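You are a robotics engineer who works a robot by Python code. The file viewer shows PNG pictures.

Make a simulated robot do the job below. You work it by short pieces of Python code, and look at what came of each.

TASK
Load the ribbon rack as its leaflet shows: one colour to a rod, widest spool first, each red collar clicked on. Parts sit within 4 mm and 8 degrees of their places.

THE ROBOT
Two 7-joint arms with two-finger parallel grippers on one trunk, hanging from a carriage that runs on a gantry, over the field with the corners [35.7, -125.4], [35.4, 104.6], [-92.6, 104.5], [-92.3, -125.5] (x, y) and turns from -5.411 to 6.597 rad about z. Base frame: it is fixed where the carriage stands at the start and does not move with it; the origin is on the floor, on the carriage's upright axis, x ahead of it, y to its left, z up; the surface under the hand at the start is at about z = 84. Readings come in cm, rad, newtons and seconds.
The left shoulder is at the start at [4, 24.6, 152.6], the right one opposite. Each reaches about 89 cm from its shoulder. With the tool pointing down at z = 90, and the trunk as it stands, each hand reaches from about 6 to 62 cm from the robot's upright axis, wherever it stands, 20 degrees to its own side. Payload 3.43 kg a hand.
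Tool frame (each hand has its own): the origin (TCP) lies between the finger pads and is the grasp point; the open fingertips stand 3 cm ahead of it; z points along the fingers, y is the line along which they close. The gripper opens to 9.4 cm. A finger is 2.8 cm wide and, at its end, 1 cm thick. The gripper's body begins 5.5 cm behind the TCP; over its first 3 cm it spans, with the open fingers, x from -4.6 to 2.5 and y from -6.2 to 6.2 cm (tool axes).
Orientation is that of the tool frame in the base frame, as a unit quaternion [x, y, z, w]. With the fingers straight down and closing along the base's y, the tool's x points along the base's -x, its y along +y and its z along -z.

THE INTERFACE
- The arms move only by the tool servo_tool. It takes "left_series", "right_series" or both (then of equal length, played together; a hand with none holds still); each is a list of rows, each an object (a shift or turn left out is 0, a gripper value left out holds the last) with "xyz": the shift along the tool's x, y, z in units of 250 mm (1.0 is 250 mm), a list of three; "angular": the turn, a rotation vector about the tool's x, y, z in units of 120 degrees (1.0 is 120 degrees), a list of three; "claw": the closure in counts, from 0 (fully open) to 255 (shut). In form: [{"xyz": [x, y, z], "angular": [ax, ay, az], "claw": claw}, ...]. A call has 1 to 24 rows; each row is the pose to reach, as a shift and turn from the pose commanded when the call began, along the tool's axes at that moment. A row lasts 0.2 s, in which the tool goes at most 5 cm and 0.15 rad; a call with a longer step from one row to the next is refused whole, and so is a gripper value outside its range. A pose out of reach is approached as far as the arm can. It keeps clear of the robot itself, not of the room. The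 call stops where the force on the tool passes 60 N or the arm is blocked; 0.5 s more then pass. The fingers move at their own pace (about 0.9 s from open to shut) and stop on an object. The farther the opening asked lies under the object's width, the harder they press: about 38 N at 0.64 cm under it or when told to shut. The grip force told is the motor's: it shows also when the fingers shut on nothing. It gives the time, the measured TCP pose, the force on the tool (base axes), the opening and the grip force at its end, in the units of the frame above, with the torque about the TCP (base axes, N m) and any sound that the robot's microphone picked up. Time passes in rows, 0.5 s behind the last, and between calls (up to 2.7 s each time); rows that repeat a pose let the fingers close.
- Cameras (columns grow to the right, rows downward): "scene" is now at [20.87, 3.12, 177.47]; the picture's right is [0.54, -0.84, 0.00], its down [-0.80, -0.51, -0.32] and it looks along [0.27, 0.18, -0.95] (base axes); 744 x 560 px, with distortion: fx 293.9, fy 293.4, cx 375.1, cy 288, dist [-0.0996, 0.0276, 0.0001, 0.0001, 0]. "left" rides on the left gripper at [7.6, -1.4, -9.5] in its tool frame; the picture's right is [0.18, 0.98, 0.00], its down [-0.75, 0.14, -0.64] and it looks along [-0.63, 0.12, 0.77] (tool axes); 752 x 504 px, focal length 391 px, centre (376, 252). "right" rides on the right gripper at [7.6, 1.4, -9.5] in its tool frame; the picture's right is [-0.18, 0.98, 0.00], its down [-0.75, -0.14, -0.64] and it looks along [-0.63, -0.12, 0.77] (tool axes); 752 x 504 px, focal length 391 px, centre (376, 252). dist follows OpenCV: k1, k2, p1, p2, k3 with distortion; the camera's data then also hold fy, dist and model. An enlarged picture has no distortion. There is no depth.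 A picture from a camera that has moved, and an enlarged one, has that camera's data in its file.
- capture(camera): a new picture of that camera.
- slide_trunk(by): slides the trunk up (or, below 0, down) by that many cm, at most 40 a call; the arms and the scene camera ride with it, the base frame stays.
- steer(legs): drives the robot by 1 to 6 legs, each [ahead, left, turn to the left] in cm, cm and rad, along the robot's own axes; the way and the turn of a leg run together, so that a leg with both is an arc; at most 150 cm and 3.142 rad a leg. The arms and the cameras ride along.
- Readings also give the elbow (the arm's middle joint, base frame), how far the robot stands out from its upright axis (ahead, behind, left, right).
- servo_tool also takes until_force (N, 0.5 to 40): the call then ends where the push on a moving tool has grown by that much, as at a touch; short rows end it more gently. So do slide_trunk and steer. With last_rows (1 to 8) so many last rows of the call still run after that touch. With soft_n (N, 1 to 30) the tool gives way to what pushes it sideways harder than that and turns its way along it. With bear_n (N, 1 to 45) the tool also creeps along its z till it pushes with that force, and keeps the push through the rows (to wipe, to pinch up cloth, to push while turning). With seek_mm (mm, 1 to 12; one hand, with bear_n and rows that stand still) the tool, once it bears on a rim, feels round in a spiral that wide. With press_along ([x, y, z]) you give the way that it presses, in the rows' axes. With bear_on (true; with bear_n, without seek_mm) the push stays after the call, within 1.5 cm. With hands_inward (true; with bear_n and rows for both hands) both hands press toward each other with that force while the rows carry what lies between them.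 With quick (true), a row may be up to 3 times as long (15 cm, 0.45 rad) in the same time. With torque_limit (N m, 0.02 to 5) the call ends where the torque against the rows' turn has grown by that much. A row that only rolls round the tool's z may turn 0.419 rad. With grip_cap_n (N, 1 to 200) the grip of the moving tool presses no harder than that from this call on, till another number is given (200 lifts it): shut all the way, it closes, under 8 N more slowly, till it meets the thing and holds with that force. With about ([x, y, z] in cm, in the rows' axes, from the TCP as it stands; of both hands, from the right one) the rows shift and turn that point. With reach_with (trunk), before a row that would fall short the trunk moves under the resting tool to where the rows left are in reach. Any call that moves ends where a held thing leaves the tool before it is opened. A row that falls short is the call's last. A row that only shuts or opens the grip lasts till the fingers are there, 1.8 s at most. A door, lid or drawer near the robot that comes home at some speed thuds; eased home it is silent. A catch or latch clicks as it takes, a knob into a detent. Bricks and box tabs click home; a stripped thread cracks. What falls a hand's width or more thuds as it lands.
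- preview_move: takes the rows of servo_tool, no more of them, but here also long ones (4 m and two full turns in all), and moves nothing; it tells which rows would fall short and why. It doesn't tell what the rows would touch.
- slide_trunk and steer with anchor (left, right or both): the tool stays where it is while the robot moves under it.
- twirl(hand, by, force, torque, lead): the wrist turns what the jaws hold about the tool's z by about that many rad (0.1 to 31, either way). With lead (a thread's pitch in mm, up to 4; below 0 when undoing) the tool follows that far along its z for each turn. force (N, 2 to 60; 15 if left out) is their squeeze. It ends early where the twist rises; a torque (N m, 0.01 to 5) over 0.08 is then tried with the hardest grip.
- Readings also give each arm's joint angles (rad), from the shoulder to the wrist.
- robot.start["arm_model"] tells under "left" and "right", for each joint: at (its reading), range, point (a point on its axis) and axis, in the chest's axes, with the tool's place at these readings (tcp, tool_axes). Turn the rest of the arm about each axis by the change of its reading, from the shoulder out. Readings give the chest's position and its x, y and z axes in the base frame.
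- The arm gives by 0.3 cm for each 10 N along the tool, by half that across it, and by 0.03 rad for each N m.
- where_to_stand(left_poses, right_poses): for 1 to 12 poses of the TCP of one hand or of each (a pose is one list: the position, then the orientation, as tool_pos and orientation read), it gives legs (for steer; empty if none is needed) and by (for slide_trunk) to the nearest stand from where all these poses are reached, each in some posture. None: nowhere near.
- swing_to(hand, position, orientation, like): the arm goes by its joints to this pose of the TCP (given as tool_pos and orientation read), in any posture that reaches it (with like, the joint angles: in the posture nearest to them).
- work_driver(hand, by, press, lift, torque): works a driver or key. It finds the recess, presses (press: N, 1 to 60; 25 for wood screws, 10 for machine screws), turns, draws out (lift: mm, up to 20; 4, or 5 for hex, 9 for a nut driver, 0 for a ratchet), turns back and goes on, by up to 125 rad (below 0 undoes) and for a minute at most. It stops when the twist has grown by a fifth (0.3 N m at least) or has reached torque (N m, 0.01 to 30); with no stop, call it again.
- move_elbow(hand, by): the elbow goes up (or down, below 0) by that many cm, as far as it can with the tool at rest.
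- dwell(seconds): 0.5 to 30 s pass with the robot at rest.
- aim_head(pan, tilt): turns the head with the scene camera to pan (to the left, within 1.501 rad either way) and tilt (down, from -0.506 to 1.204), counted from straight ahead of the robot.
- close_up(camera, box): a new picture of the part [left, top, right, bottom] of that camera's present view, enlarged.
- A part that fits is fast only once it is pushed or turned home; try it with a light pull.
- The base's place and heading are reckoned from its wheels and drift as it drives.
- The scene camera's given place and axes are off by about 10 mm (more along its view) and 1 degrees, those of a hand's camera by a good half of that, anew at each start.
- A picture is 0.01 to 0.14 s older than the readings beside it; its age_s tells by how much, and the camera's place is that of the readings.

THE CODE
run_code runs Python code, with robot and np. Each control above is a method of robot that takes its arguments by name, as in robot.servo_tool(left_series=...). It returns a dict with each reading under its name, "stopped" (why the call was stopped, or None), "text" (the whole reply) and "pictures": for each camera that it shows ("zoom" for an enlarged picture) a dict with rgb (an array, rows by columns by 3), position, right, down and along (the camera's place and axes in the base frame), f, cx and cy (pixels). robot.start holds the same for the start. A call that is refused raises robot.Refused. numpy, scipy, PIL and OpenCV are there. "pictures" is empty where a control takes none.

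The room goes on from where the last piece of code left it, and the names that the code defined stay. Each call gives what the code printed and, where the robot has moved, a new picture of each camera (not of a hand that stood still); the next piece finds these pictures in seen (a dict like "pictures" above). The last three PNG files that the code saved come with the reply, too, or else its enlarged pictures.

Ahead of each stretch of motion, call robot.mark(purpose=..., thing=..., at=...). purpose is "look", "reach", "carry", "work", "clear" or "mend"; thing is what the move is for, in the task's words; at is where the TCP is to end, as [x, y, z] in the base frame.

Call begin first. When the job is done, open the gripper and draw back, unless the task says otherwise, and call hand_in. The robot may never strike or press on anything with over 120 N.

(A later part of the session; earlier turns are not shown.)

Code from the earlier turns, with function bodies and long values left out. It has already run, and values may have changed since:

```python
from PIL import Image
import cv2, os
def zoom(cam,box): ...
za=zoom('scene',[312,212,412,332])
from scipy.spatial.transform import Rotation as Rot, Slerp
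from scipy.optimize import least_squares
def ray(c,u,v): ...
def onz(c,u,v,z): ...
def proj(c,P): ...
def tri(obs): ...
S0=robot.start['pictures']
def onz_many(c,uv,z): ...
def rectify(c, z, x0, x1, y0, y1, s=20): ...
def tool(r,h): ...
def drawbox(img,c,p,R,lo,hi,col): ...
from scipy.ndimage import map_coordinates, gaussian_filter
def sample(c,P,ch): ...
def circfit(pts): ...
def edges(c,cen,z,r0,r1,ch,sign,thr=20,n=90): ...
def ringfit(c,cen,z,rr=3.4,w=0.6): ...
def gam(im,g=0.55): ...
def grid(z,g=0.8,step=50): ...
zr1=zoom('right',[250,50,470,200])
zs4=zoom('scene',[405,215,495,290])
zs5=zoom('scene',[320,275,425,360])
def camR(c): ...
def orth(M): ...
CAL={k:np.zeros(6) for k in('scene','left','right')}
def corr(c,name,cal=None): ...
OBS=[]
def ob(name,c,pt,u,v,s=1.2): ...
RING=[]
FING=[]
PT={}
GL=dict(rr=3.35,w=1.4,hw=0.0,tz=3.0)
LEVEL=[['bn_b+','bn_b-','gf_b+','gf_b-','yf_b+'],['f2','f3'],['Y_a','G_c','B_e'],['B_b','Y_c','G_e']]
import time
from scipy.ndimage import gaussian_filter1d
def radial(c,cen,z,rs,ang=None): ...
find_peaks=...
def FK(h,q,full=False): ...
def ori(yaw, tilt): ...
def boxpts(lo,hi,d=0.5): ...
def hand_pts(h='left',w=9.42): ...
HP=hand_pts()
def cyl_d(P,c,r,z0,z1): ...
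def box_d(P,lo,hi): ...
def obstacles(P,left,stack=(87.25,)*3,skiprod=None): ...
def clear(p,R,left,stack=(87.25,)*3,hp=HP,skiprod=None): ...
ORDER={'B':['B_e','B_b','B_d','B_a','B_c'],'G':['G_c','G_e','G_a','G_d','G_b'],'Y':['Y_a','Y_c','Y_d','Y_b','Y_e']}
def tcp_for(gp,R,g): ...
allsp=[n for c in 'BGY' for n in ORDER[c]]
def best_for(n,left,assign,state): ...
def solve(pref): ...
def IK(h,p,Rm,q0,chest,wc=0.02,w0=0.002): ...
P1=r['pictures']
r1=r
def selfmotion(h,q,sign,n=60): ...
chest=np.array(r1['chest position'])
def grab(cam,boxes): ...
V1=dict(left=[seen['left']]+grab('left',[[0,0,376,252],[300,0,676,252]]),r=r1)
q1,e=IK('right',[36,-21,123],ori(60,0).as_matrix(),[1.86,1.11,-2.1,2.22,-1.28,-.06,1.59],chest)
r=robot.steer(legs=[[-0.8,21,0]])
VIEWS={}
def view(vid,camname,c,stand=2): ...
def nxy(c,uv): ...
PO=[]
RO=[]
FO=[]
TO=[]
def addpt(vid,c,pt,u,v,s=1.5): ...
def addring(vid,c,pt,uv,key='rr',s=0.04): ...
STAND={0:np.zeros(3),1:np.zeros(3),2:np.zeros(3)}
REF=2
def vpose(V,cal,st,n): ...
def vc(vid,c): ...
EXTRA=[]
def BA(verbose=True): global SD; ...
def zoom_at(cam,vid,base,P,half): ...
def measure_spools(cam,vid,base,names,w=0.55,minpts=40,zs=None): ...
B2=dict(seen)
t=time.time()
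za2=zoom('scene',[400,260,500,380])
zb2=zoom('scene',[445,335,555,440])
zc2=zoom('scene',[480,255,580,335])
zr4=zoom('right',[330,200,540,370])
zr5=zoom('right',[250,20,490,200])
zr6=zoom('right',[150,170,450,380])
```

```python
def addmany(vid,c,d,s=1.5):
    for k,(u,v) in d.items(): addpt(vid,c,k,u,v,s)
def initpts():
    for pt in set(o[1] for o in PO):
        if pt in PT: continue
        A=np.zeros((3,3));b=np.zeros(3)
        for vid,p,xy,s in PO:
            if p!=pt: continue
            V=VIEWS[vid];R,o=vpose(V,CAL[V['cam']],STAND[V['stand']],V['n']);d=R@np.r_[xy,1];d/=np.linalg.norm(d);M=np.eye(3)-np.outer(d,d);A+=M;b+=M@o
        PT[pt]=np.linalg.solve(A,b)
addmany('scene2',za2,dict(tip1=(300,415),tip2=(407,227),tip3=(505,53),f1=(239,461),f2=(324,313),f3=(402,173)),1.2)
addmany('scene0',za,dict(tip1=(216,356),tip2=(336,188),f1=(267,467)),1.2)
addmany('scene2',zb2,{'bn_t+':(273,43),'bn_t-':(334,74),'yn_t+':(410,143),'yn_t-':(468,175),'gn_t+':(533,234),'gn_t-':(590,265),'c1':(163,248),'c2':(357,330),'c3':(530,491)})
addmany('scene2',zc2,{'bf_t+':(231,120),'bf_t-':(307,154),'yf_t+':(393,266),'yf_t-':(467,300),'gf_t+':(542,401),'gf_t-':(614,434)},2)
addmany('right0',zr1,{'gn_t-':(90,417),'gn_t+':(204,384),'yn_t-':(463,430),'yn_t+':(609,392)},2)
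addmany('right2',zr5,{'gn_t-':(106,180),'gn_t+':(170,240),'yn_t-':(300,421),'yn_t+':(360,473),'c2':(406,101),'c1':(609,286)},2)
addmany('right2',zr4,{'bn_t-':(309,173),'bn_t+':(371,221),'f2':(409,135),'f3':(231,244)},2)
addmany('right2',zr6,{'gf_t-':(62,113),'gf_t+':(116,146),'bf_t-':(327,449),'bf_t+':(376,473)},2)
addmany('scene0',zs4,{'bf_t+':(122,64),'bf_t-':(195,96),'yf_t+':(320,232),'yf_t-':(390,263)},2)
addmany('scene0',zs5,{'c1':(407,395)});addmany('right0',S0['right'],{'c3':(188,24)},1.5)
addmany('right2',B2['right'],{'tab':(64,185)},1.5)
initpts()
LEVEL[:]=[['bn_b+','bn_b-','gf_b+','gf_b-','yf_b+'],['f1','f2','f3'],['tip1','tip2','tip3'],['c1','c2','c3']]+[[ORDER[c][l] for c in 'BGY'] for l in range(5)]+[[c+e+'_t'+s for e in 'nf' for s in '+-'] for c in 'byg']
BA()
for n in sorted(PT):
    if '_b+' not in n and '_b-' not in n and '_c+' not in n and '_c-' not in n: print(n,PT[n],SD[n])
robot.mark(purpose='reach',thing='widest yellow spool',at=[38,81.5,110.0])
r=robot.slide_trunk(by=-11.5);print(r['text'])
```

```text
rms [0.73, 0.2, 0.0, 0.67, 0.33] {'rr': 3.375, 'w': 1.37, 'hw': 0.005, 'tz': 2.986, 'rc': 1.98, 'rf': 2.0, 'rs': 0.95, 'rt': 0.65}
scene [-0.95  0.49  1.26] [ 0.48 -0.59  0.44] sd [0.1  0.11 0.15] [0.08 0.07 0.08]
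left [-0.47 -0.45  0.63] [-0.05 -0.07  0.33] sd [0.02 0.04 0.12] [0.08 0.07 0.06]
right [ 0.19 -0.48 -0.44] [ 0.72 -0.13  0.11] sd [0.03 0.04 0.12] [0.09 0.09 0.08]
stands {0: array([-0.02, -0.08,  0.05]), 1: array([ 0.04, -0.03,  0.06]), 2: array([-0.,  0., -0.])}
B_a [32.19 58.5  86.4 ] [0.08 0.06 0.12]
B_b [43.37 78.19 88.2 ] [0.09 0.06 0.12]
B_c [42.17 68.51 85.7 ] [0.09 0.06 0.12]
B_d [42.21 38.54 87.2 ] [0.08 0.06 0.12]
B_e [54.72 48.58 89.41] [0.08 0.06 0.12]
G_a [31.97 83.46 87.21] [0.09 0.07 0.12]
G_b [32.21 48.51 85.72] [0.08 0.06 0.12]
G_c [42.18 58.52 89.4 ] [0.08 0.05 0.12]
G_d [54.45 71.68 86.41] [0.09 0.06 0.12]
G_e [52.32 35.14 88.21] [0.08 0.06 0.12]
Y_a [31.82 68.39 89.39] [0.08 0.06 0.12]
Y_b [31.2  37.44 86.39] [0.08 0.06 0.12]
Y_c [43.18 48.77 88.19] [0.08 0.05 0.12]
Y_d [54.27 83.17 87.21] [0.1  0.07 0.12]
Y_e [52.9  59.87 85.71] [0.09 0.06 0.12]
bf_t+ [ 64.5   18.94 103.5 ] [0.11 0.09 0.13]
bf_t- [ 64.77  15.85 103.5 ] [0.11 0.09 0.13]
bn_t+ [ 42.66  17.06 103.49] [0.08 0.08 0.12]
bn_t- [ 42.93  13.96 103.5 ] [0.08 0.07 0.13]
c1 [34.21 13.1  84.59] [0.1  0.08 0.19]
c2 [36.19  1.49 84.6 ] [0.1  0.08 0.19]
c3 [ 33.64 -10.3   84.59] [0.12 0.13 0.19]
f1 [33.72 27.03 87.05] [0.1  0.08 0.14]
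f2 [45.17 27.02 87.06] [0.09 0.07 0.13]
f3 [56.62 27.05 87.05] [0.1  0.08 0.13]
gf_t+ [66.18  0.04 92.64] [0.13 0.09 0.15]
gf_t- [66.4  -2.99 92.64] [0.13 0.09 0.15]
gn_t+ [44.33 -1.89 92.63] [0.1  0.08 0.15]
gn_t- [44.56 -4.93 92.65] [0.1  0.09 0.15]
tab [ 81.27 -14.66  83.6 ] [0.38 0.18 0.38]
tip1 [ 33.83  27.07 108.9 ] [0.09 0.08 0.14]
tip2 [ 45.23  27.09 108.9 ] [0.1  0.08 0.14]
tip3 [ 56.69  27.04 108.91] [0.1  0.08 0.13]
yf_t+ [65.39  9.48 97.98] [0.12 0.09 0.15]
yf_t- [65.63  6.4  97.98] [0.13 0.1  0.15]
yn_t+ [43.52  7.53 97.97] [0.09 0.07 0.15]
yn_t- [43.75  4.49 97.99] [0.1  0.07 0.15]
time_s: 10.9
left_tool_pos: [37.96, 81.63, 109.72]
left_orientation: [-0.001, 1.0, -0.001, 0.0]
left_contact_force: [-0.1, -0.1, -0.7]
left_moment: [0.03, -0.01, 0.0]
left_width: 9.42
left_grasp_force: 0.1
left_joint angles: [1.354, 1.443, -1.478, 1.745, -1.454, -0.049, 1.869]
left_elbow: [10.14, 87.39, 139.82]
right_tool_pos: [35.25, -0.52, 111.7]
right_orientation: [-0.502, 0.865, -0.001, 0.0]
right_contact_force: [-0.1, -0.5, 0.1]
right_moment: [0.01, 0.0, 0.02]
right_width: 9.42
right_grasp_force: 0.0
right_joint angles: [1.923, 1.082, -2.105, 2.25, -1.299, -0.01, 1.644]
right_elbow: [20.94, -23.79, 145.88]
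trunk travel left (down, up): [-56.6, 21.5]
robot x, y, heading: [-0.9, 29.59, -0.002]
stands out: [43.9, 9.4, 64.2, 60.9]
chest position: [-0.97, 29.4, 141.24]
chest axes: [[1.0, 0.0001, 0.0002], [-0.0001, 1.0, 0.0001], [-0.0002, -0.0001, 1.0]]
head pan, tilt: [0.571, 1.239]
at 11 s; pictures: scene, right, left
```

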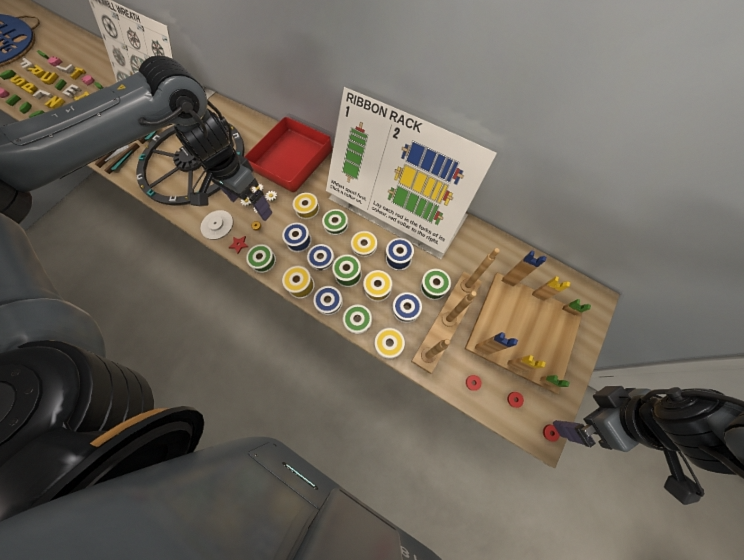

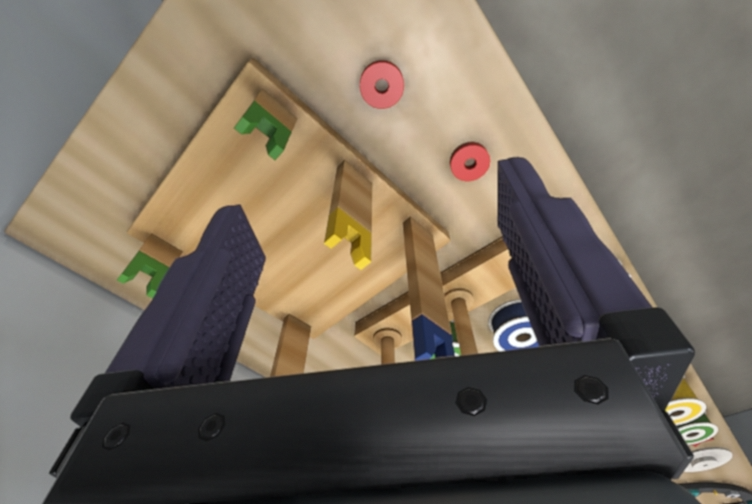

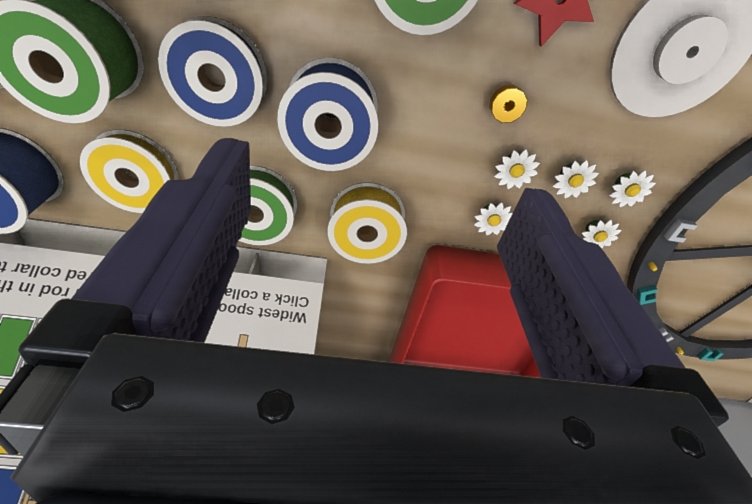

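```python
r3=r;B3=dict(seen)
for k in B3: view(k+'3',k,B3[k])
measure_spools('scene','scene3',B3['scene'],allsp)
measure_spools('left','left3',B3['left'],allsp)
addmany('right3',B3['right'],{'c2':(381,86),'c1':(470,162),'tab':(4,232)},1.2)
BA()
ST={'r':r}
U=2*np.pi/3
def plan(h,wps,v=18.,w=0.6,blend=3,start=None,claw0=None):
    # wps: (pos, Rot or None, claw or None[, speed]) ; returns poses at 0.2 s
    p0,R0=tool(ST['r'],h) if start is None else start
    Ps=[np.array(p0,float)];Rs=[R0];T=[0.];Cl=[CLAW[h] if claw0 is None else claw0]
    for wp in wps:
        p=np.array(wp[0],float);R=wp[1] if wp[1] is not None else Rs[-1];vv=wp[3] if len(wp)>3 else v
        T.append(T[-1]+max(np.linalg.norm(p-Ps[-1])/vv,(R*Rs[-1].inv()).magnitude()/w,1e-3));Ps.append(p);Rs.append(R);Cl.append(Cl[-1] if len(wp)<3 or wp[2] is None else wp[2])
    T=np.array(T);Ps=np.array(Ps);Q=np.array([R.as_quat() for R in Rs])
    sl=Slerp(T,Rot.from_quat(Q));tb=0.2*blend
    n=int(np.ceil((T[-1]+tb)/0.2-1e-6));out=[]
    k=np.linspace(0,1,21);wt=np.sin(np.pi*k)+1e-9;wt/=wt.sum()
    for i in range(1,n+1):
        t=(T[-1]+tb)*i/n;ts=np.clip(t-tb*k,0,T[-1])
        p=np.array([np.interp(ts,T,Ps[:,j])@wt for j in range(3)]);R=sl(ts).mean(weights=wt)
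        out.append((p,R,float(np.interp(ts,T,Cl)@wt)))
    return out
CLAW={'left':0,'right':0}
def rows(h,path,start=None):
    p0,R0=tool(ST['r'],h) if start is None else start
    return [dict(xyz=[float(x) for x in R0.inv().apply(p-p0)/25],angular=[float(x) for x in (R0.inv()*R).as_rotvec()/U],claw=int(round(c))) for p,R,c in path]
def brief(r,h):
    p,R=tool(r,h);z=R.apply([0,0,1])
    extra=[l for l in r['text'].split('\n') if not any(l.startswith(k) for k in('time_s','left_','right_','trunk','robot x','stands','chest','head'))]
    print(h,'p',p,'z',z.round(3),'F',r[h+'_contact_force'],'M',r[h+'_moment'],'w',r[h+'_width'],'g',r[h+'_grasp_force'],'q',np.round(r[h+'_joint angles'],2),'stop',r['stopped'],extra)
def run(h,path,quiet=False,**kw):
    while path:
        n=len(path) if len(path)<=24 else int(np.ceil(len(path)/np.ceil(len(path)/24)))
        part,path=path[:n],path[n:]
        r=getattr(robot,'servo_tool')(**{h+'_series':rows(h,part)},**kw);ST['r']=r;CLAW[h]=int(round(part[-1][2]))
        p,R=tool(r,h)
        if not quiet or r['stopped']: brief(r,h);print('   rows',len(part),'err',p-part[-1][0],np.degrees((R*part[-1][1].inv()).as_rotvec()))
        if r['stopped']: break
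    return r
def preview(h,path):
    idx=np.unique(np.linspace(0,len(path)-1,min(24,len(path))).round().astype(int))
    r=robot.preview_move(**{h+'_series':rows(h,[path[i] for i in idx])});print(r['text']);return r
RODS=[PT['tip%d'%i][:2].copy() for i in(1,2,3)]
WID=[5.4,4.2,3.2,2.4,1.7];CUM=np.cumsum(WID)
LEFT=list(allsp);STACK=[87.05]*3
def pathclear(path,left,hp=None,skiprod=None,step=1):
    w=[clear(p,R,left,STACK,hp or HP,skiprod)[0]+(i,) for i,(p,R,c) in enumerate(path) if i%step==0]
    return min(w)
n='Y_a';R=ori(-60,45);g=tcp_for(PT[n]-[0,0,.6],R,1.3);zt=R.apply([0,0,1])
pre=g-zt*5+[0,0,3]
pa=plan('left',[(pre,R,0)]);print(len(pa),pathclear(pa,LEFT));preview('left',pa)
Rp=ori(-75,45);ov=tcp_for(np.r_[RODS[1],110.5+4.8],Rp,1.3)
pb=plan('left',[(pre,R,0),(g,R,0),(g+[0,0,12],R,0),(ov,Rp,0),(ov-[0,0,23.4],Rp,0)]);preview('left',pb)
print(PT['Y_a'],PT['tip2'],PT['f2'])
```

```text
scene3 B_e(0.05,0.05,r3.37,90) B_b(0.07,0.07,r3.37,90) B_d(0.03,0.06,r3.37,90) B_a(0.06,0.06,r3.37,90) B_c(0.06,0.06,r3.37,90) G_c(0.04,0.05,r3.38,90) G_e(0.05,0.05,r3.38,90) G_a(0.08,0.07,r3.38,90) G_d(0.07,0.07,r3.38,90) G_b(0.04,0.07,r3.38,90) Y_a(0.06,0.07,r3.38,90) Y_c(0.05,0.06,r3.38,90) Y_d(0.07,0.05,r3.38,90) Y_b(0.06,0.06,r3.38,90) Y_e(0.06,0.05,r3.38,90)
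left3 B_b(0.06,0.04,r3.36,90) B_c(0.06,0.07,r3.37,90) G_c(0.08,0.10,r3.37,69) G_d(0.01,0.07,r3.36,51) Y_d(0.00,0.03,r3.36,90) Y_e(0.02,0.10,r3.36,72)
rms [0.72, 0.2, 0.0, 0.71, 0.34] {'rr': 3.378, 'w': 1.371, 'hw': 0.006, 'tz': 2.986, 'rc': 1.98, 'rf': 2.0, 'rs': 0.95, 'rt': 0.65}
scene [-0.95  0.51  1.26] [ 0.49 -0.57  0.46] sd [0.09 0.09 0.14] [0.07 0.06 0.07]
left [-0.46 -0.46  0.62] [-0.11 -0.11  0.37] sd [0.02 0.04 0.12] [0.07 0.06 0.06]
right [ 0.21 -0.48 -0.44] [ 0.72 -0.19  0.12] sd [0.03 0.04 0.12] [0.09 0.08 0.08]
stands {0: array([-0.  , -0.06,  0.03]), 1: array([ 0.08, -0.01,  0.06]), 2: array([-0.,  0., -0.])}
14 (4.1, 'finger', 'Y_a', 13)
every row is in reach
every row is in reach
[31.88 68.42 89.36] [ 45.26  27.08 108.88] [45.2  27.01 87.02]
at 11 s; pictures: scene, 110_zoom.png, 111_zoom.png, 112_zoom.png
```

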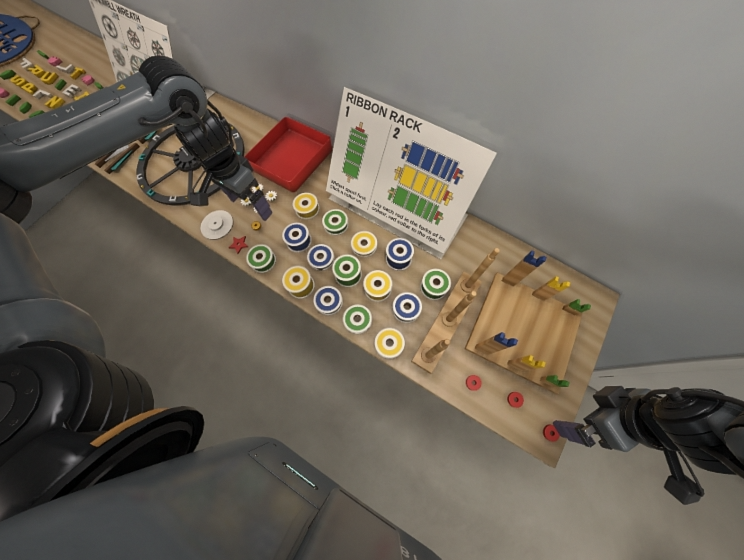

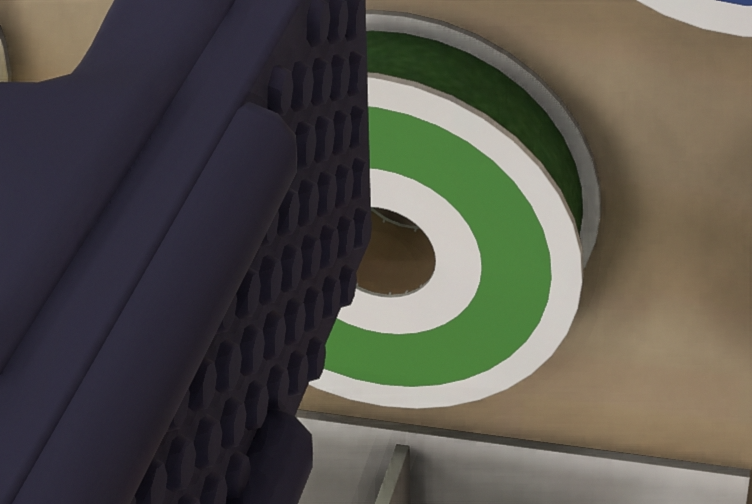

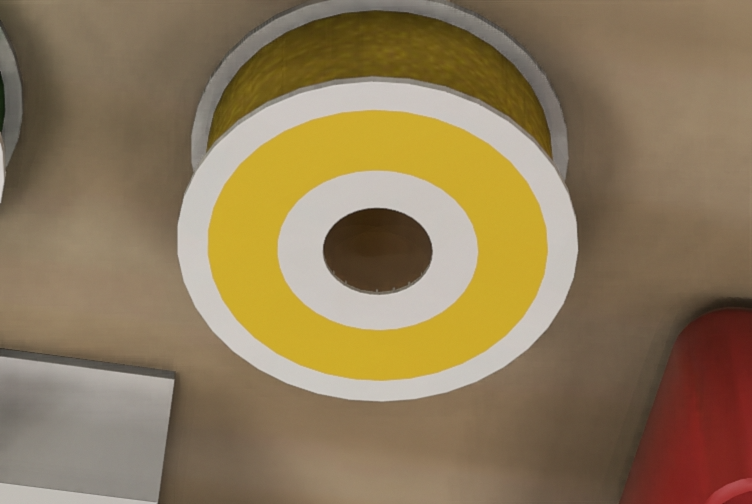

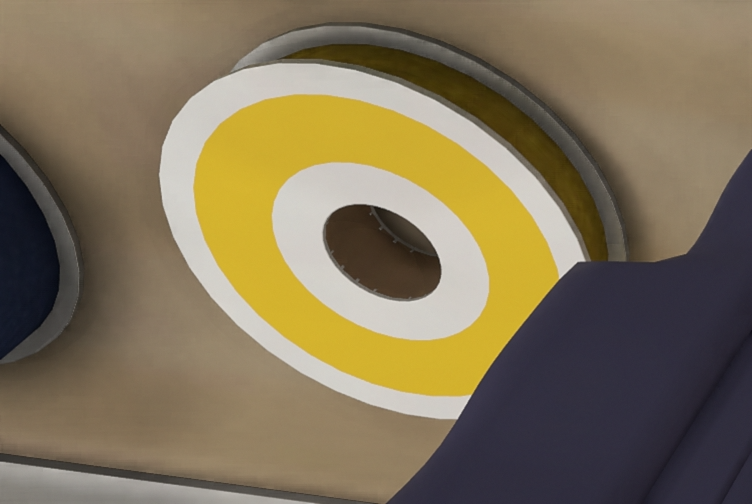

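```python
robot.mark(purpose='reach',thing='widest yellow spool',at=[float(x) for x in g])
r=run('left',pa)
```

```text
left p [29.51 72.21 95.96] z [ 0.35 -0.61 -0.71] F [0.4, -0.4, -0.1] M [0.01, 0.02, 0.02] w 9.42 g 0.1 q [ 0.94  1.62 -1.91  1.82 -0.14  0.45  0.7 ] stop None ["left joints allow a turn about the tool's z of: [3.665, -2.269]"]
   rows 14 err [-0.15 -0.06 -0.25] [0.13 0.14 0.02]
at 14 s; pictures: scene, left
```

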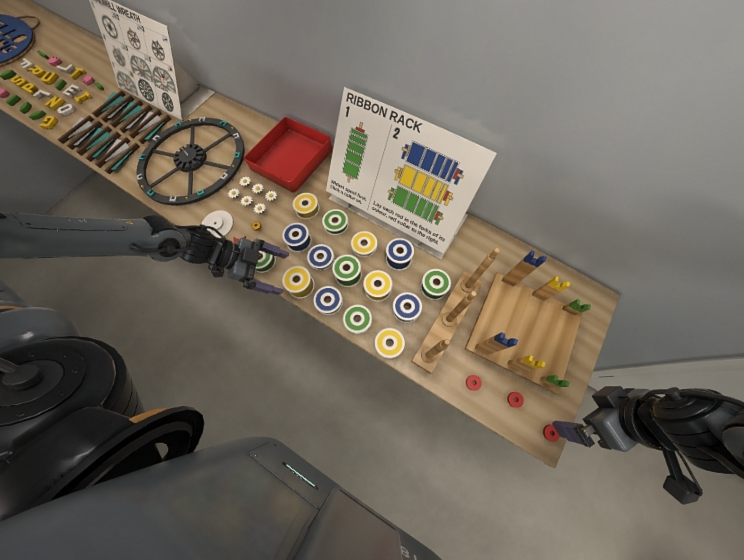

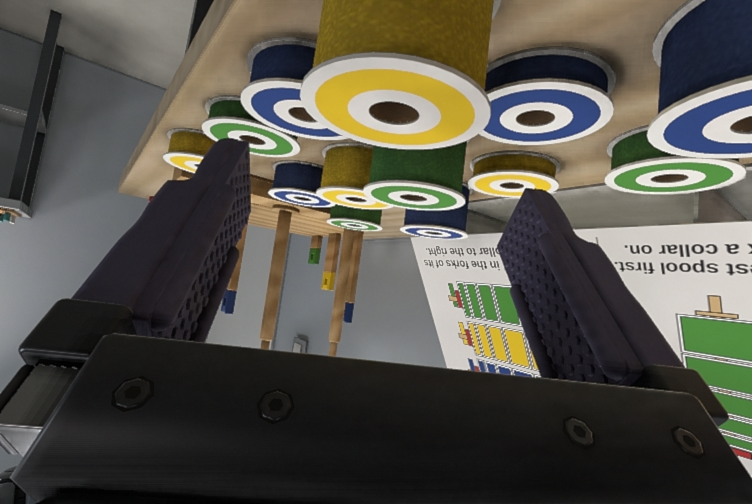

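```python
def overlay(c,circles,fn=None,g=0.8):
    im=gam(c['rgb'],g).copy();th=np.linspace(0,2*np.pi,48,endpoint=False)
    for cen,rad in circles:
        for u,v in proj(c,np.array(cen)+np.c_[rad*np.cos(th),rad*np.sin(th),0*th]):
            if abs(u)<5e3 and abs(v)<5e3: cv2.circle(im,(int(round(u*8)),int(round(v*8))),8,(255,0,255),-1,cv2.LINE_AA,3)
    if fn: Image.fromarray(im).save(fn)
    return im
def measure_spools(cam,vid,base,names,w=0.55,minpts=40,add=True):
    out=[]
    for n in names:
        zz=zoom_at(cam,vid,base,PT[n],5)
        if zz is None: continue
        c=vc(vid,zz); f=ringfit(c,PT[n],PT[n][2],GL['rr'],w)
        if f is None or f[1]<minpts or abs(f[0][2]-GL['rr'])>.12 or np.linalg.norm(f[0][:2]-PT[n][:2])>1.2: continue
        d=PT[n]-c['position'];se=abs(d[2])/np.linalg.norm(d)
        e=f[2][::6]
        if add: addring(vid,zz,n,proj(c,np.c_[e,np.full(len(e),PT[n][2])]),s=0.03/se)
        out.append('%s(%.2f,%.2f,r%.2f,%d)'%(n,*(f[0][:2]-PT[n][:2]),f[0][2],f[1]))
    print(vid,' '.join(out))
B4=dict(seen);view('left4','left',B4['left'])
measure_spools('left','left4',B4['left'],['Y_a','B_c','B_a','G_c','G_d','B_b','G_b'])
zt4=zoom('left',[215,185,395,365])
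c=vc('left4',zt4)
im=overlay(c,[(PT[k],2.0) for k in('f1','f2','f3')]+[(np.r_[RODS[i],z],.95) for i in range(3) for z in(95,100,104)])
BA();print(PT['Y_a'],VIEWS['left4']['n'])
zg=zoom('scene',[175,215,305,310]);cg=vc('scene3',zg);im2=gam(zg['rgb'],.55).copy();p,R_=tool(r,'left')
drawbox(im2,cg,p,R_,[-4.6,-6.2,-8.5],[2.5,6.2,-5.5],(255,0,0));drawbox(im2,cg,p,R_,[-1.4,4.7,-5.5],[1.4,5.7,3],(0,255,0));drawbox(im2,cg,p,R_,[-1.4,-5.7,-5.5],[1.4,-4.7,3],(0,255,0))
Image.fromarray(im).save('a.png');Image.fromarray(im2).resize((1116,846),Image.LANCZOS).save('b.png')
```

```text
left4 Y_a(0.11,-0.40,r3.43,90) B_c(0.18,-0.35,r3.41,75) B_a(0.09,-0.49,r3.41,58) G_c(0.31,-0.60,r3.43,90) G_d(0.29,-0.31,r3.41,90) G_b(0.08,-0.57,r3.42,77)
rms [0.72, 0.2, 0.0, 0.73, 0.35] {'rr': 3.378, 'w': 1.385, 'hw': 0.057, 'tz': 2.976, 'rc': 1.98, 'rf': 2.0, 'rs': 0.95, 'rt': 0.65}
scene [-0.96  0.53  1.08] [ 0.48 -0.58  0.45] sd [0.08 0.09 0.1 ] [0.06 0.06 0.06]
left [-0.46 -0.43  0.45] [-0.08 -0.1   0.36] sd [0.02 0.04 0.06] [0.06 0.06 0.05]
right [ 0.21 -0.45 -0.61] [ 0.73 -0.17  0.11] sd [0.03 0.04 0.08] [0.09 0.08 0.08]
stands {0: array([ 0.  , -0.1 ,  0.03]), 1: array([ 0.09, -0.04,  0.07]), 2: array([-0.,  0., -0.])}
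[31.78 68.38 89.5 ] [ 0.02  0.03 -0.01  0.   -0.    0.  ]
at 14 s; pictures: a.png, b.png
```

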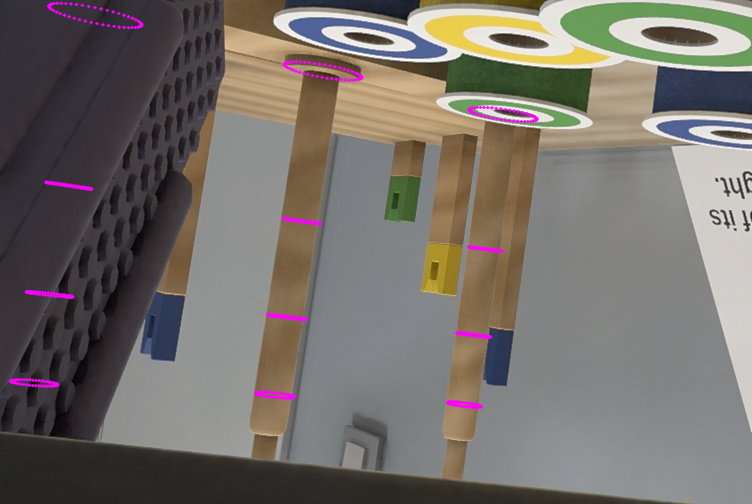

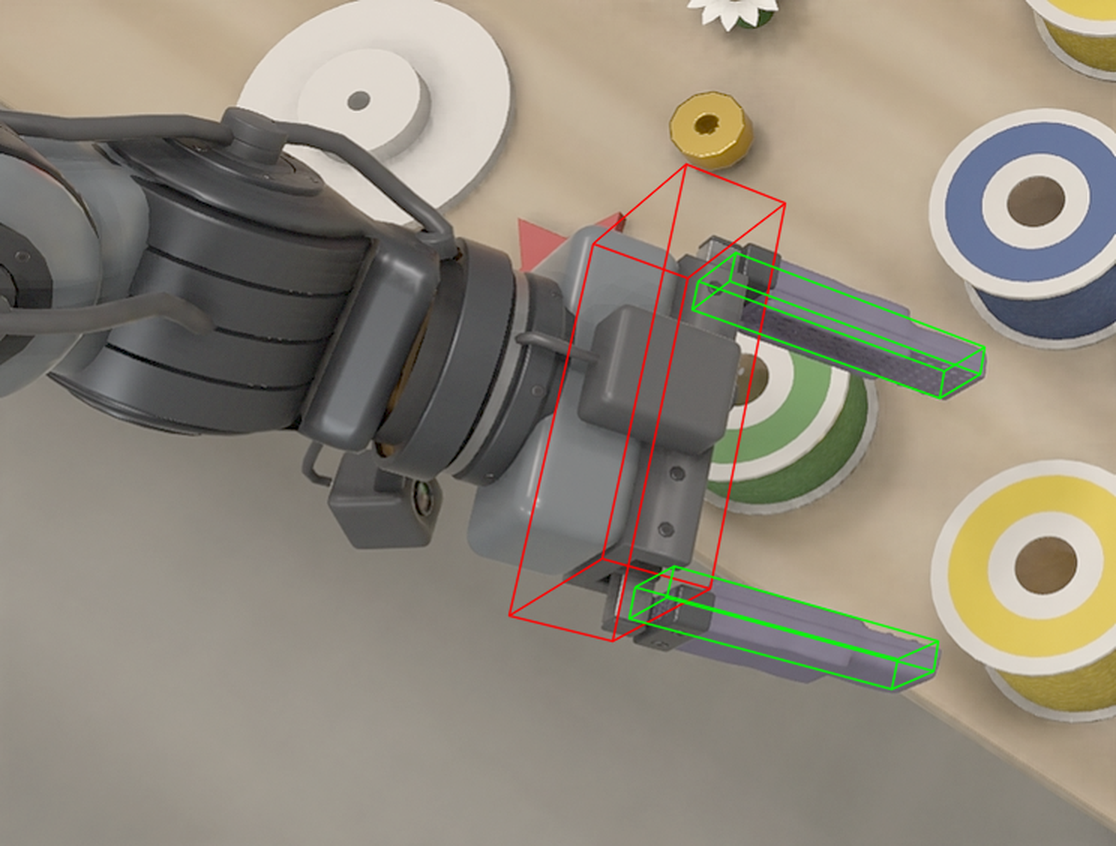

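```python
ims=[]
for n in('B_c','B_a'):
    zz=zoom_at('left','left4',B4['left'],PT[n]-[0,0,1],5.5);c=vc('left4',zz)
    ims.append(overlay(c,[(PT[n],4.0),(np.r_[PT[n][:2],83.7],4.0)]))
Image.fromarray(np.hstack(ims)).save('a.png')
# near rim of the bottom flange: height along the vertical line through the rim point
for n in('B_c','B_a','G_d'):
    zz=zoom_at('left','left4',B4['left'],PT[n]-[0,0,1],5.5);c=vc('left4',zz)
    d=c['position'][:2]-PT[n][:2];d/=np.linalg.norm(d)
    if n=='B_a': d=Rot.from_euler('z',25,degrees=True).apply(np.r_[d,0])[:2]
    zs=np.arange(83.0,87.2,.02);P=np.c_[np.tile(PT[n][:2]+d*3.99,(len(zs),1)),zs]
    v,_=sample(c,P,c['rgb'].astype(float).mean(2));gd=gaussian_filter1d(v,1.5,order=1)
    print(n,PT[n],[(round(zs[i],2),round(gd[i],1)) for i in find_peaks(np.abs(gd),height=1.2)[0]])
for n in sorted(PT):
    if n[:3] in('tip','tab') or n in('f1','f2','f3','c1','c2','c3') or n in allsp: print(n,PT[n],SD[n])
```

```text
B_c [42.13 68.49 85.81] [(np.float64(83.52), np.float64(-2.4)), (np.float64(83.66), np.float64(-3.0)), (np.float64(83.74), np.float64(-2.9)), (np.float64(83.88), np.float64(-3.8)), (np.float64(83.96), np.float64(1.4)), (np.float64(84.06), np.float64(7.9)), (np.float64(84.22), np.float64(-1.6)), (np.float64(84.32), np.float64(-14.5)), (np.float64(85.6), np.float64(19.0)), (np.float64(85.78), np.float64(25.2)), (np.float64(86.14), np.float64(-31.9)), (np.float64(86.84), np.float64(32.9)), (np.float64(87.18), np.float64(1.5))]
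B_a [32.14 58.47 86.51] [(np.float64(83.36), np.float64(-1.5)), (np.float64(83.44), np.float64(-1.4)), (np.float64(83.6), np.float64(-2.6)), (np.float64(83.92), np.float64(3.8)), (np.float64(84.06), np.float64(7.7)), (np.float64(84.12), np.float64(-2.1)), (np.float64(84.22), np.float64(-1.4)), (np.float64(84.34), np.float64(-13.1)), (np.float64(86.3), np.float64(18.5)), (np.float64(86.48), np.float64(23.4)), (np.float64(86.86), np.float64(-30.7))]
G_d [54.43 71.66 86.51] [(np.float64(83.08), np.float64(15.8)), (np.float64(83.94), np.float64(-31.6)), (np.float64(85.56), np.float64(32.8)), (np.float64(86.1), np.float64(-44.9)), (np.float64(86.3), np.float64(23.1)), (np.float64(86.48), np.float64(23.5)), (np.float64(86.72), np.float64(-29.0)), (np.float64(87.16), np.float64(28.5))]
B_a [32.14 58.47 86.51] [0.05 0.04 0.06]
B_b [43.34 78.17 88.31] [0.05 0.04 0.06]
B_c [42.13 68.49 85.81] [0.05 0.04 0.06]
B_d [42.16 38.5  87.31] [0.05 0.04 0.06]
B_e [54.68 48.53 89.52] [0.05 0.04 0.06]
G_a [31.94 83.45 87.32] [0.05 0.05 0.07]
G_b [32.16 48.48 85.82] [0.05 0.04 0.06]
G_c [42.14 58.49 89.51] [0.04 0.04 0.06]
G_d [54.43 71.66 86.51] [0.05 0.04 0.06]
G_e [52.28 35.09 88.32] [0.05 0.05 0.06]
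Y_a [31.78 68.38 89.5 ] [0.05 0.04 0.05]
Y_b [31.15 37.4  86.5 ] [0.05 0.04 0.06]
Y_c [43.14 48.74 88.3 ] [0.05 0.04 0.06]
Y_d [54.25 83.15 87.31] [0.05 0.05 0.06]
Y_e [52.87 59.83 85.81] [0.05 0.04 0.06]
c1 [34.14 13.04 84.68] [0.07 0.07 0.15]
c2 [36.13  1.43 84.69] [0.08 0.07 0.15]
c3 [ 33.56 -10.37  84.68] [0.1  0.11 0.15]
f1 [33.66 26.99 87.16] [0.08 0.07 0.09]
f2 [45.11 26.97 87.17] [0.07 0.06 0.09]
f3 [56.58 26.99 87.16] [0.08 0.07 0.09]
tab [ 81.28 -14.79  83.6 ] [0.35 0.15 0.33]
tip1 [ 33.77  27.03 109.02] [0.07 0.07 0.1 ]
tip2 [ 45.18  27.04 109.03] [0.08 0.07 0.1 ]
tip3 [ 56.64  26.98 109.03] [0.08 0.07 0.09]
at 14 s; pictures: a.png
```

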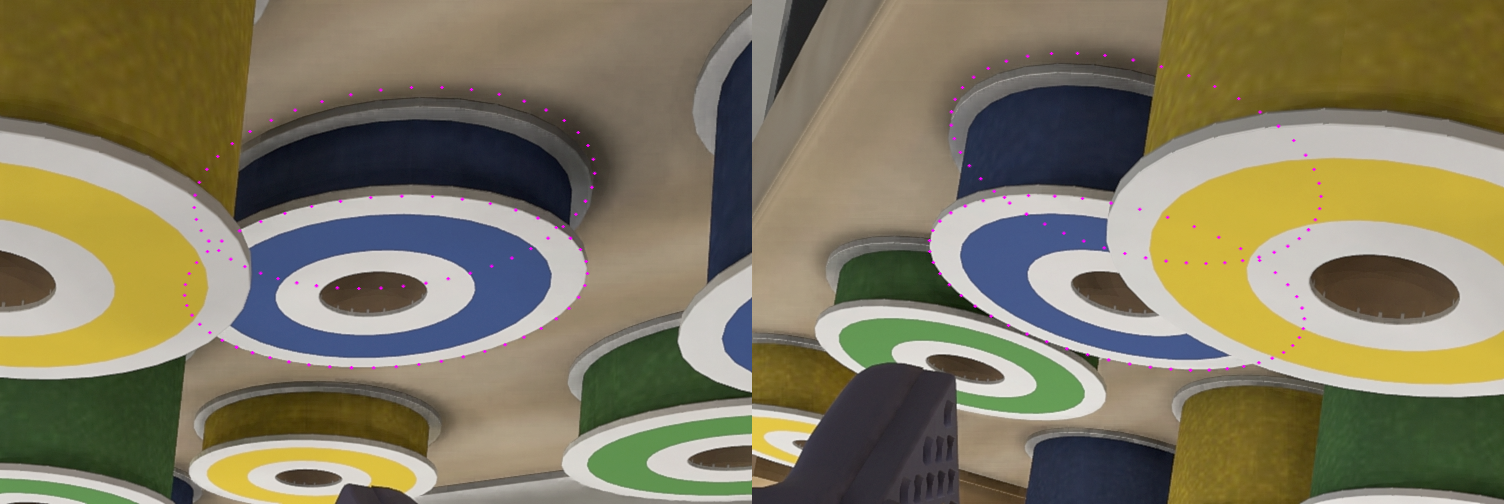

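```python
TAB=83.9;WID=[5.6,4.4,3.4,2.6,1.9];CUM=np.cumsum(WID);STACK=[87.17]*3
RODS=[(PT['tip%d'%i][:2]*.7+PT['f%d'%i][:2]*.3) for i in(1,2,3)]
def hold(path,claw,n=1):
    p,R,c=path[-1];return path+[(p,R,claw)]*n
n='Y_a';R=ori(-60,45);g=tcp_for(PT[n]-[0,0,.6],R,1.5)
pa=plan('left',[(g+[0,0,2.5]-R.apply([0,0,1.5]),R,0),(g,R,0,8)],v=12)
print(len(pa),pathclear(pa,LEFT),pathclear(pa,[m for m in LEFT if m!=n]))
r=run('left',hold(hold(pa,0),75))
```

```text
7 (0.7, 'finger', 'Y_a', 3) (2.2, 'finger', 'B_c', 6)
left p [31.4  69.43 90.14] z [ 0.35 -0.61 -0.7 ] F [-0.3, 0.6, -0.8] M [0.0, -0.01, 0.02] w 7.89 g 37.9 q [ 0.85  1.43 -1.94  1.69  0.02  0.41  0.74] stop None ["left joints allow a turn about the tool's z of: [3.84, -2.269]"]
   rows 9 err [0.15 0.14 0.18] [-0.04 -0.23 -0.11]
at 16 s; pictures: scene, left
```

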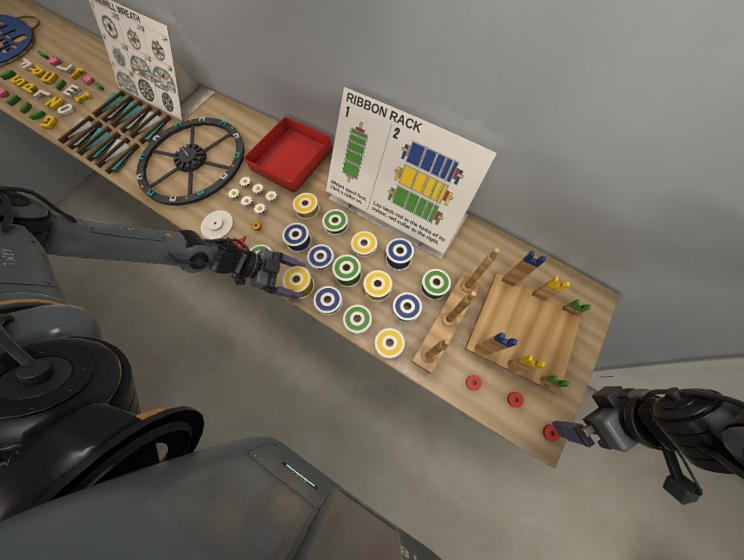

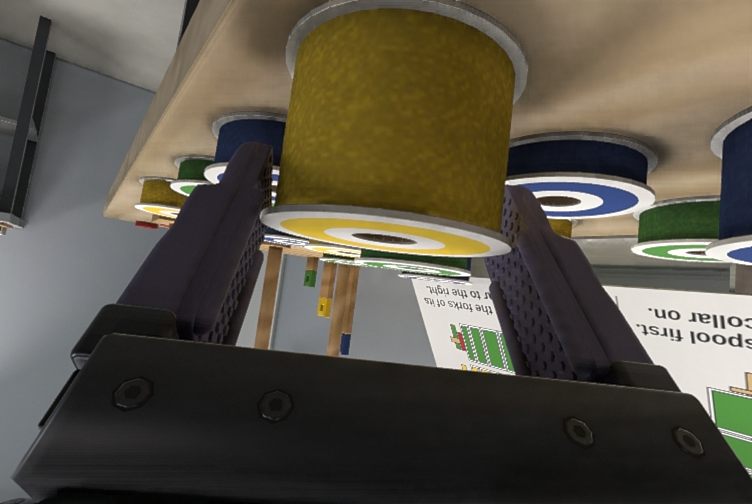

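```python
CMD={h:tool(ST['r'],h) for h in('left','right')}
_plan=plan
def plan(h,wps,start=None,**k): return _plan(h,wps,start=CMD[h] if start is None else start,**k)
def rows(h,path):
    p0,R0=CMD[h]
    return [dict(xyz=[float(x) for x in R0.inv().apply(p-p0)/25],angular=[float(x) for x in (R0.inv()*R).as_rotvec()/U],claw=int(round(c))) for p,R,c in path]
def brief(r,h):
    p,R=tool(r,h);z=R.apply([0,0,1])
    extra=[l for l in r['text'].split('\n') if not any(l.startswith(k) for k in('time_s','left_','right_','trunk','robot x','stands','chest','head','left joints','right joints'))]
    print(h,'p',p,'F',r[h+'_contact_force'],'M',r[h+'_moment'],'w',r[h+'_width'],'g',r[h+'_grasp_force'],'q',np.round(r[h+'_joint angles'],2),'chest',r['chest position'][2],'stop',r['stopped'],extra)
def run(h,path,quiet=False,trust=0.3,**kw):
    while path:
        n=len(path) if len(path)<=24 else int(np.ceil(len(path)/np.ceil(len(path)/24)))
        part,path=path[:n],path[n:]
        r=robot.servo_tool(**{h+'_series':rows(h,part)},**kw);ST['r']=r;CLAW[h]=int(round(part[-1][2]))
        p,R=tool(r,h);pt,Rt=part[-1][:2];e=p-pt;er=(R*Rt.inv()).as_rotvec()
        k=1 if (r['stopped'] or np.linalg.norm(e)>.6 or 'bear_n' in kw or 'soft_n' in kw) else (0 if path else trust)
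        CMD[h]=(pt+k*e,Rot.from_rotvec(k*er)*Rt)
        if not quiet or r['stopped']: brief(r,h);print('   rows',len(part),'err',e,np.degrees(er))
        if r['stopped']: break
    return r
LEFT.remove('Y_a')
pg,Rg=tool(ST['r'],'left')
HELD=dict(n='Y_a',top=Rg.inv().apply(PT['Y_a']-pg)*[1,0,1],up=Rg.inv().apply([0,0,1]),wid=WID[0]);print(HELD)
def pose_for(top_world,R): return np.array(top_world)-R.apply(HELD['top'])
Rp=ori(-75,45);ov=pose_for(np.r_[RODS[1],110.5+HELD['wid']],Rp)
pa=plan('left',[(pg+[0,0,8],Rg,None,14),(ov+[-3,12,1],Rp,None),(ov,Rp,None,14)],v=20)
print(len(pa),pathclear(pa,LEFT))
robot.mark(purpose='carry',thing='widest yellow spool',at=[float(x) for x in pose_for(np.r_[RODS[1],87.17+5.6],Rp)])
r=run('left',pa)
```

```text
{'n': 'Y_a', 'top': array([-0.33, -0.  ,  1.23]), 'up': array([-0.71,  0.  , -0.71]), 'wid': 5.6}
20 (2.4, 'finger', 'B_c', 0)
left p [ 44.69  27.88 116.64] F [0.9, -1.2, -0.4] M [0.01, 0.0, -0.03] w 7.88 g 38.3 q [ 1.39  0.69 -1.54  2.01 -0.76 -0.13  1.47] chest 141.58 stop None []
   rows 20 err [-0.18 -0.2  -0.1 ] [ 0.19 -0.09  0.45]
at 21 s; pictures: scene, left
```

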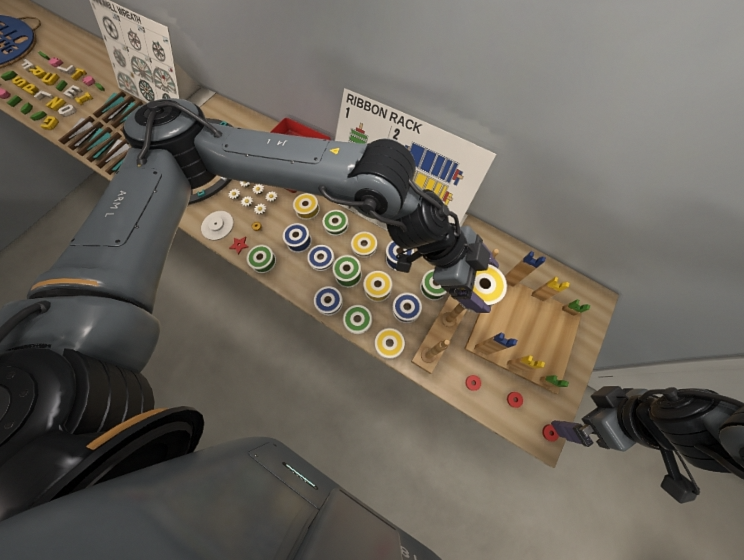

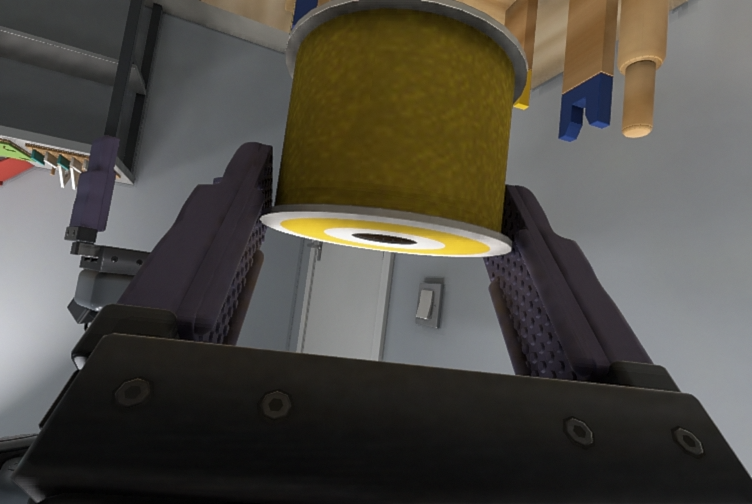

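```python
def toolcam(h,c,r):
    # calibrated camera in the tool frame
    p,R=tool(r,h);cc=corr(c,h);d=dict(c)
    d['position']=R.inv().apply(cc['position']-p)
    for k in('right','down','along'): d[k]=R.inv().apply(cc[k])
    return d
def search(c,P,Nn,rng_px,sig=1.2,chan=None,sign=None):
    uv=proj(c,P);n=proj(c,P+Nn*0.01)-uv;n/=np.linalg.norm(n,axis=1)[:,None]+1e-12
    ts=np.arange(-rng_px-4,rng_px+4.01,.5);t=np.c_[-n[:,1],n[:,0]];H,W=c['rgb'].shape[:2]
    im=c['rgb'].astype(float) if chan is None else chan[:,:,None]
    acc=0
    for k in(-1.5,0,1.5):
        X=uv[:,None,:]+ts[None,:,None]*n[:,None,:]+k*t[:,None,:]
        acc=acc+np.stack([map_coordinates(im[:,:,j],[X[...,1],X[...,0]],order=1,mode='nearest') for j in range(im.shape[2])],-1)/3
    gd=gaussian_filter1d(acc,sig*2,axis=1,order=1,mode='nearest')
    G=(np.linalg.norm(gd,axis=2) if sign is None else gd[...,0]*sign)[:,7:-7];ts=ts[7:-7]
    j=np.clip(G.argmax(1),1,len(ts)-2);i=np.arange(len(P));a,b,d=G[i,j-1],G[i,j],G[i,j+1]
    off=ts[j]+.25*np.clip((a-d)/(a-2*b+d-1e-9),-2,2)
    ok=(G.argmax(1)==j)&(uv[:,0]>3)&(uv[:,0]<W-3)&(uv[:,1]>3)&(uv[:,1]<H-3)
    return uv+off[:,None]*n,n,b,ok
RB=dict(R=3.985,rib=3.67,fl=0.19)
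def spool_model(c,top,up,wid,rib):
    up=up/np.linalg.norm(up);d=c['position']-top;e1=d-up*(d@up);D=np.linalg.norm(e1);e1/=D;e2=np.cross(up,e1)
    P=[];N=[];K=[]
    def circ(rad,h,angs,kind,nv):
        for a in angs:
            rv=np.cos(a)*e1+np.sin(a)*e2;P.append(top+up*h+rad*rv);tt=np.cross(up,rv);vv=P[-1]-c['position'];nn=np.cross(tt,vv);nn/=np.linalg.norm(nn);N.append(nn*np.sign(nn@up)*nv);K.append(kind)
    circ(rib,-wid+RB['fl'],np.linspace(-1.1,1.1,21),0,-1)
    circ(RB['R'],-RB['fl'],np.linspace(-.85,.85,21),1,1)
    a=np.arccos(rib/D)
    for s in(-1,1):
        rv=np.cos(a)*e1+s*np.sin(a)*e2
        for h in np.linspace(-wid+.5,-.6,14): P.append(top+up*h+rib*rv);N.append(rv);K.append(2)
    return np.array(P),np.array(N),np.array(K)
def satchan(c,col):
    im=c['rgb'].astype(float)+6;s=im.sum(2)
    return 255*{'Y':((im[...,0]+im[...,1])/2-im[...,2])/s,'G':(im[...,1]-im[...,0])/s,'B':(im[...,2]-im[...,0])/s}[col]
def fit_held(c,H,fn=None,free_rib=False):
    top0,up0=np.array(H['top']),np.array(H['up']);x=np.zeros(7);ch=satchan(c,H['n'][0])
    un=lambda x:(top0+x[:3],Rot.from_rotvec(x[3]*np.cross([0,1,0],up0)+x[4]*np.array([0,1,0])).apply(up0),H['wid']+x[5],RB['rib']+x[6])
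    for rg in(12,6,3):
        P,N,K=spool_model(c,*un(x));q,n,b,ok=search(c,P,N,rg*c['f']/391,chan=ch,sign=-1);ok&=b>1.5
        f=lambda x:np.r_[(((proj(c,spool_model(c,*un(x))[0])-q)*n).sum(1)*391/c['f'])[ok],x[5]/(.1 if free_rib else .01),x[6]/(.2 if free_rib else .002),x[1]/.05]
        s=least_squares(f,x,loss='cauchy',f_scale=.5);x=s.x
    top,up,wid,rib=un(x)
    if fn:
        im=gam(c['rgb'],.7).copy()
        for u,v in proj(c,spool_model(c,*un(x))[0]): cv2.circle(im,(int(u*8),int(v*8)),10,(255,0,255),-1,cv2.LINE_AA,3)
        Image.fromarray(im).save(fn)
    print('held',top,'d',x[:3],'tilt deg',np.degrees(x[3:5]),'wid %.2f rib %.3f'%(wid,rib),'n',[int(ok[K==k].sum()) for k in range(3)],'med res %.2f'%np.median(np.abs(f(x))))
    return top,up,wid,rib
B5=dict(seen);view('left5','left',B5['left']);view('scene5','scene',B5['scene']);r5=ST['r']
zh=zoom('left',[200,0,600,280]);ct=toolcam('left',zh,r5)
top,up,wid,rib=fit_held(ct,HELD,'a.png',True)
p5,R5=tool(r5,'left');tw=p5+R5.apply(top);print('top world',tw,'up',R5.apply(up).round(3),'rod',RODS[1])
measure_spools('scene','scene5',B5['scene'],['G_b','Y_b','B_d','Y_c','B_a','G_c','B_b'])
zs=zoom_at('scene','scene5',B5['scene'],tw,7);cs_=vc('scene5',zs);f=ringfit(cs_,tw,tw[2],GL['rr'],.5);print('scene ring',f[0],f[1])
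zt5=zoom('left',[540,0,740,150]);c=vc('left5',zt5)
im=overlay(c,[(PT['tip3'],.62),(np.r_[RODS[2],105.9],.95)]);Image.fromarray(im).save('b.png')
overlay(cs_,[(tw,3.38),(PT['tip2'],.62)],'c.png')
```

```text
held [-0.29  0.    1.33] d [0.04 0.   0.1 ] tilt deg [-0.04  0.1 ] wid 5.58 rib 3.638 n [21, 21, 28] med res 0.08
top world [ 45.    26.78 115.9 ] up [ 0.   -0.01  1.  ] rod [45.16 27.02]
scene5 G_b(-0.03,0.01,r3.38,90) Y_b(-0.02,0.00,r3.38,90) B_d(-0.04,0.01,r3.37,90) Y_c(-0.02,0.00,r3.38,90) B_a(-0.00,0.00,r3.37,90) G_c(-0.03,-0.00,r3.38,90) B_b(-0.01,-0.01,r3.37,90)
scene ring [44.97 26.84  3.38] 51
at 21 s; pictures: a.png, b.png, c.png
```

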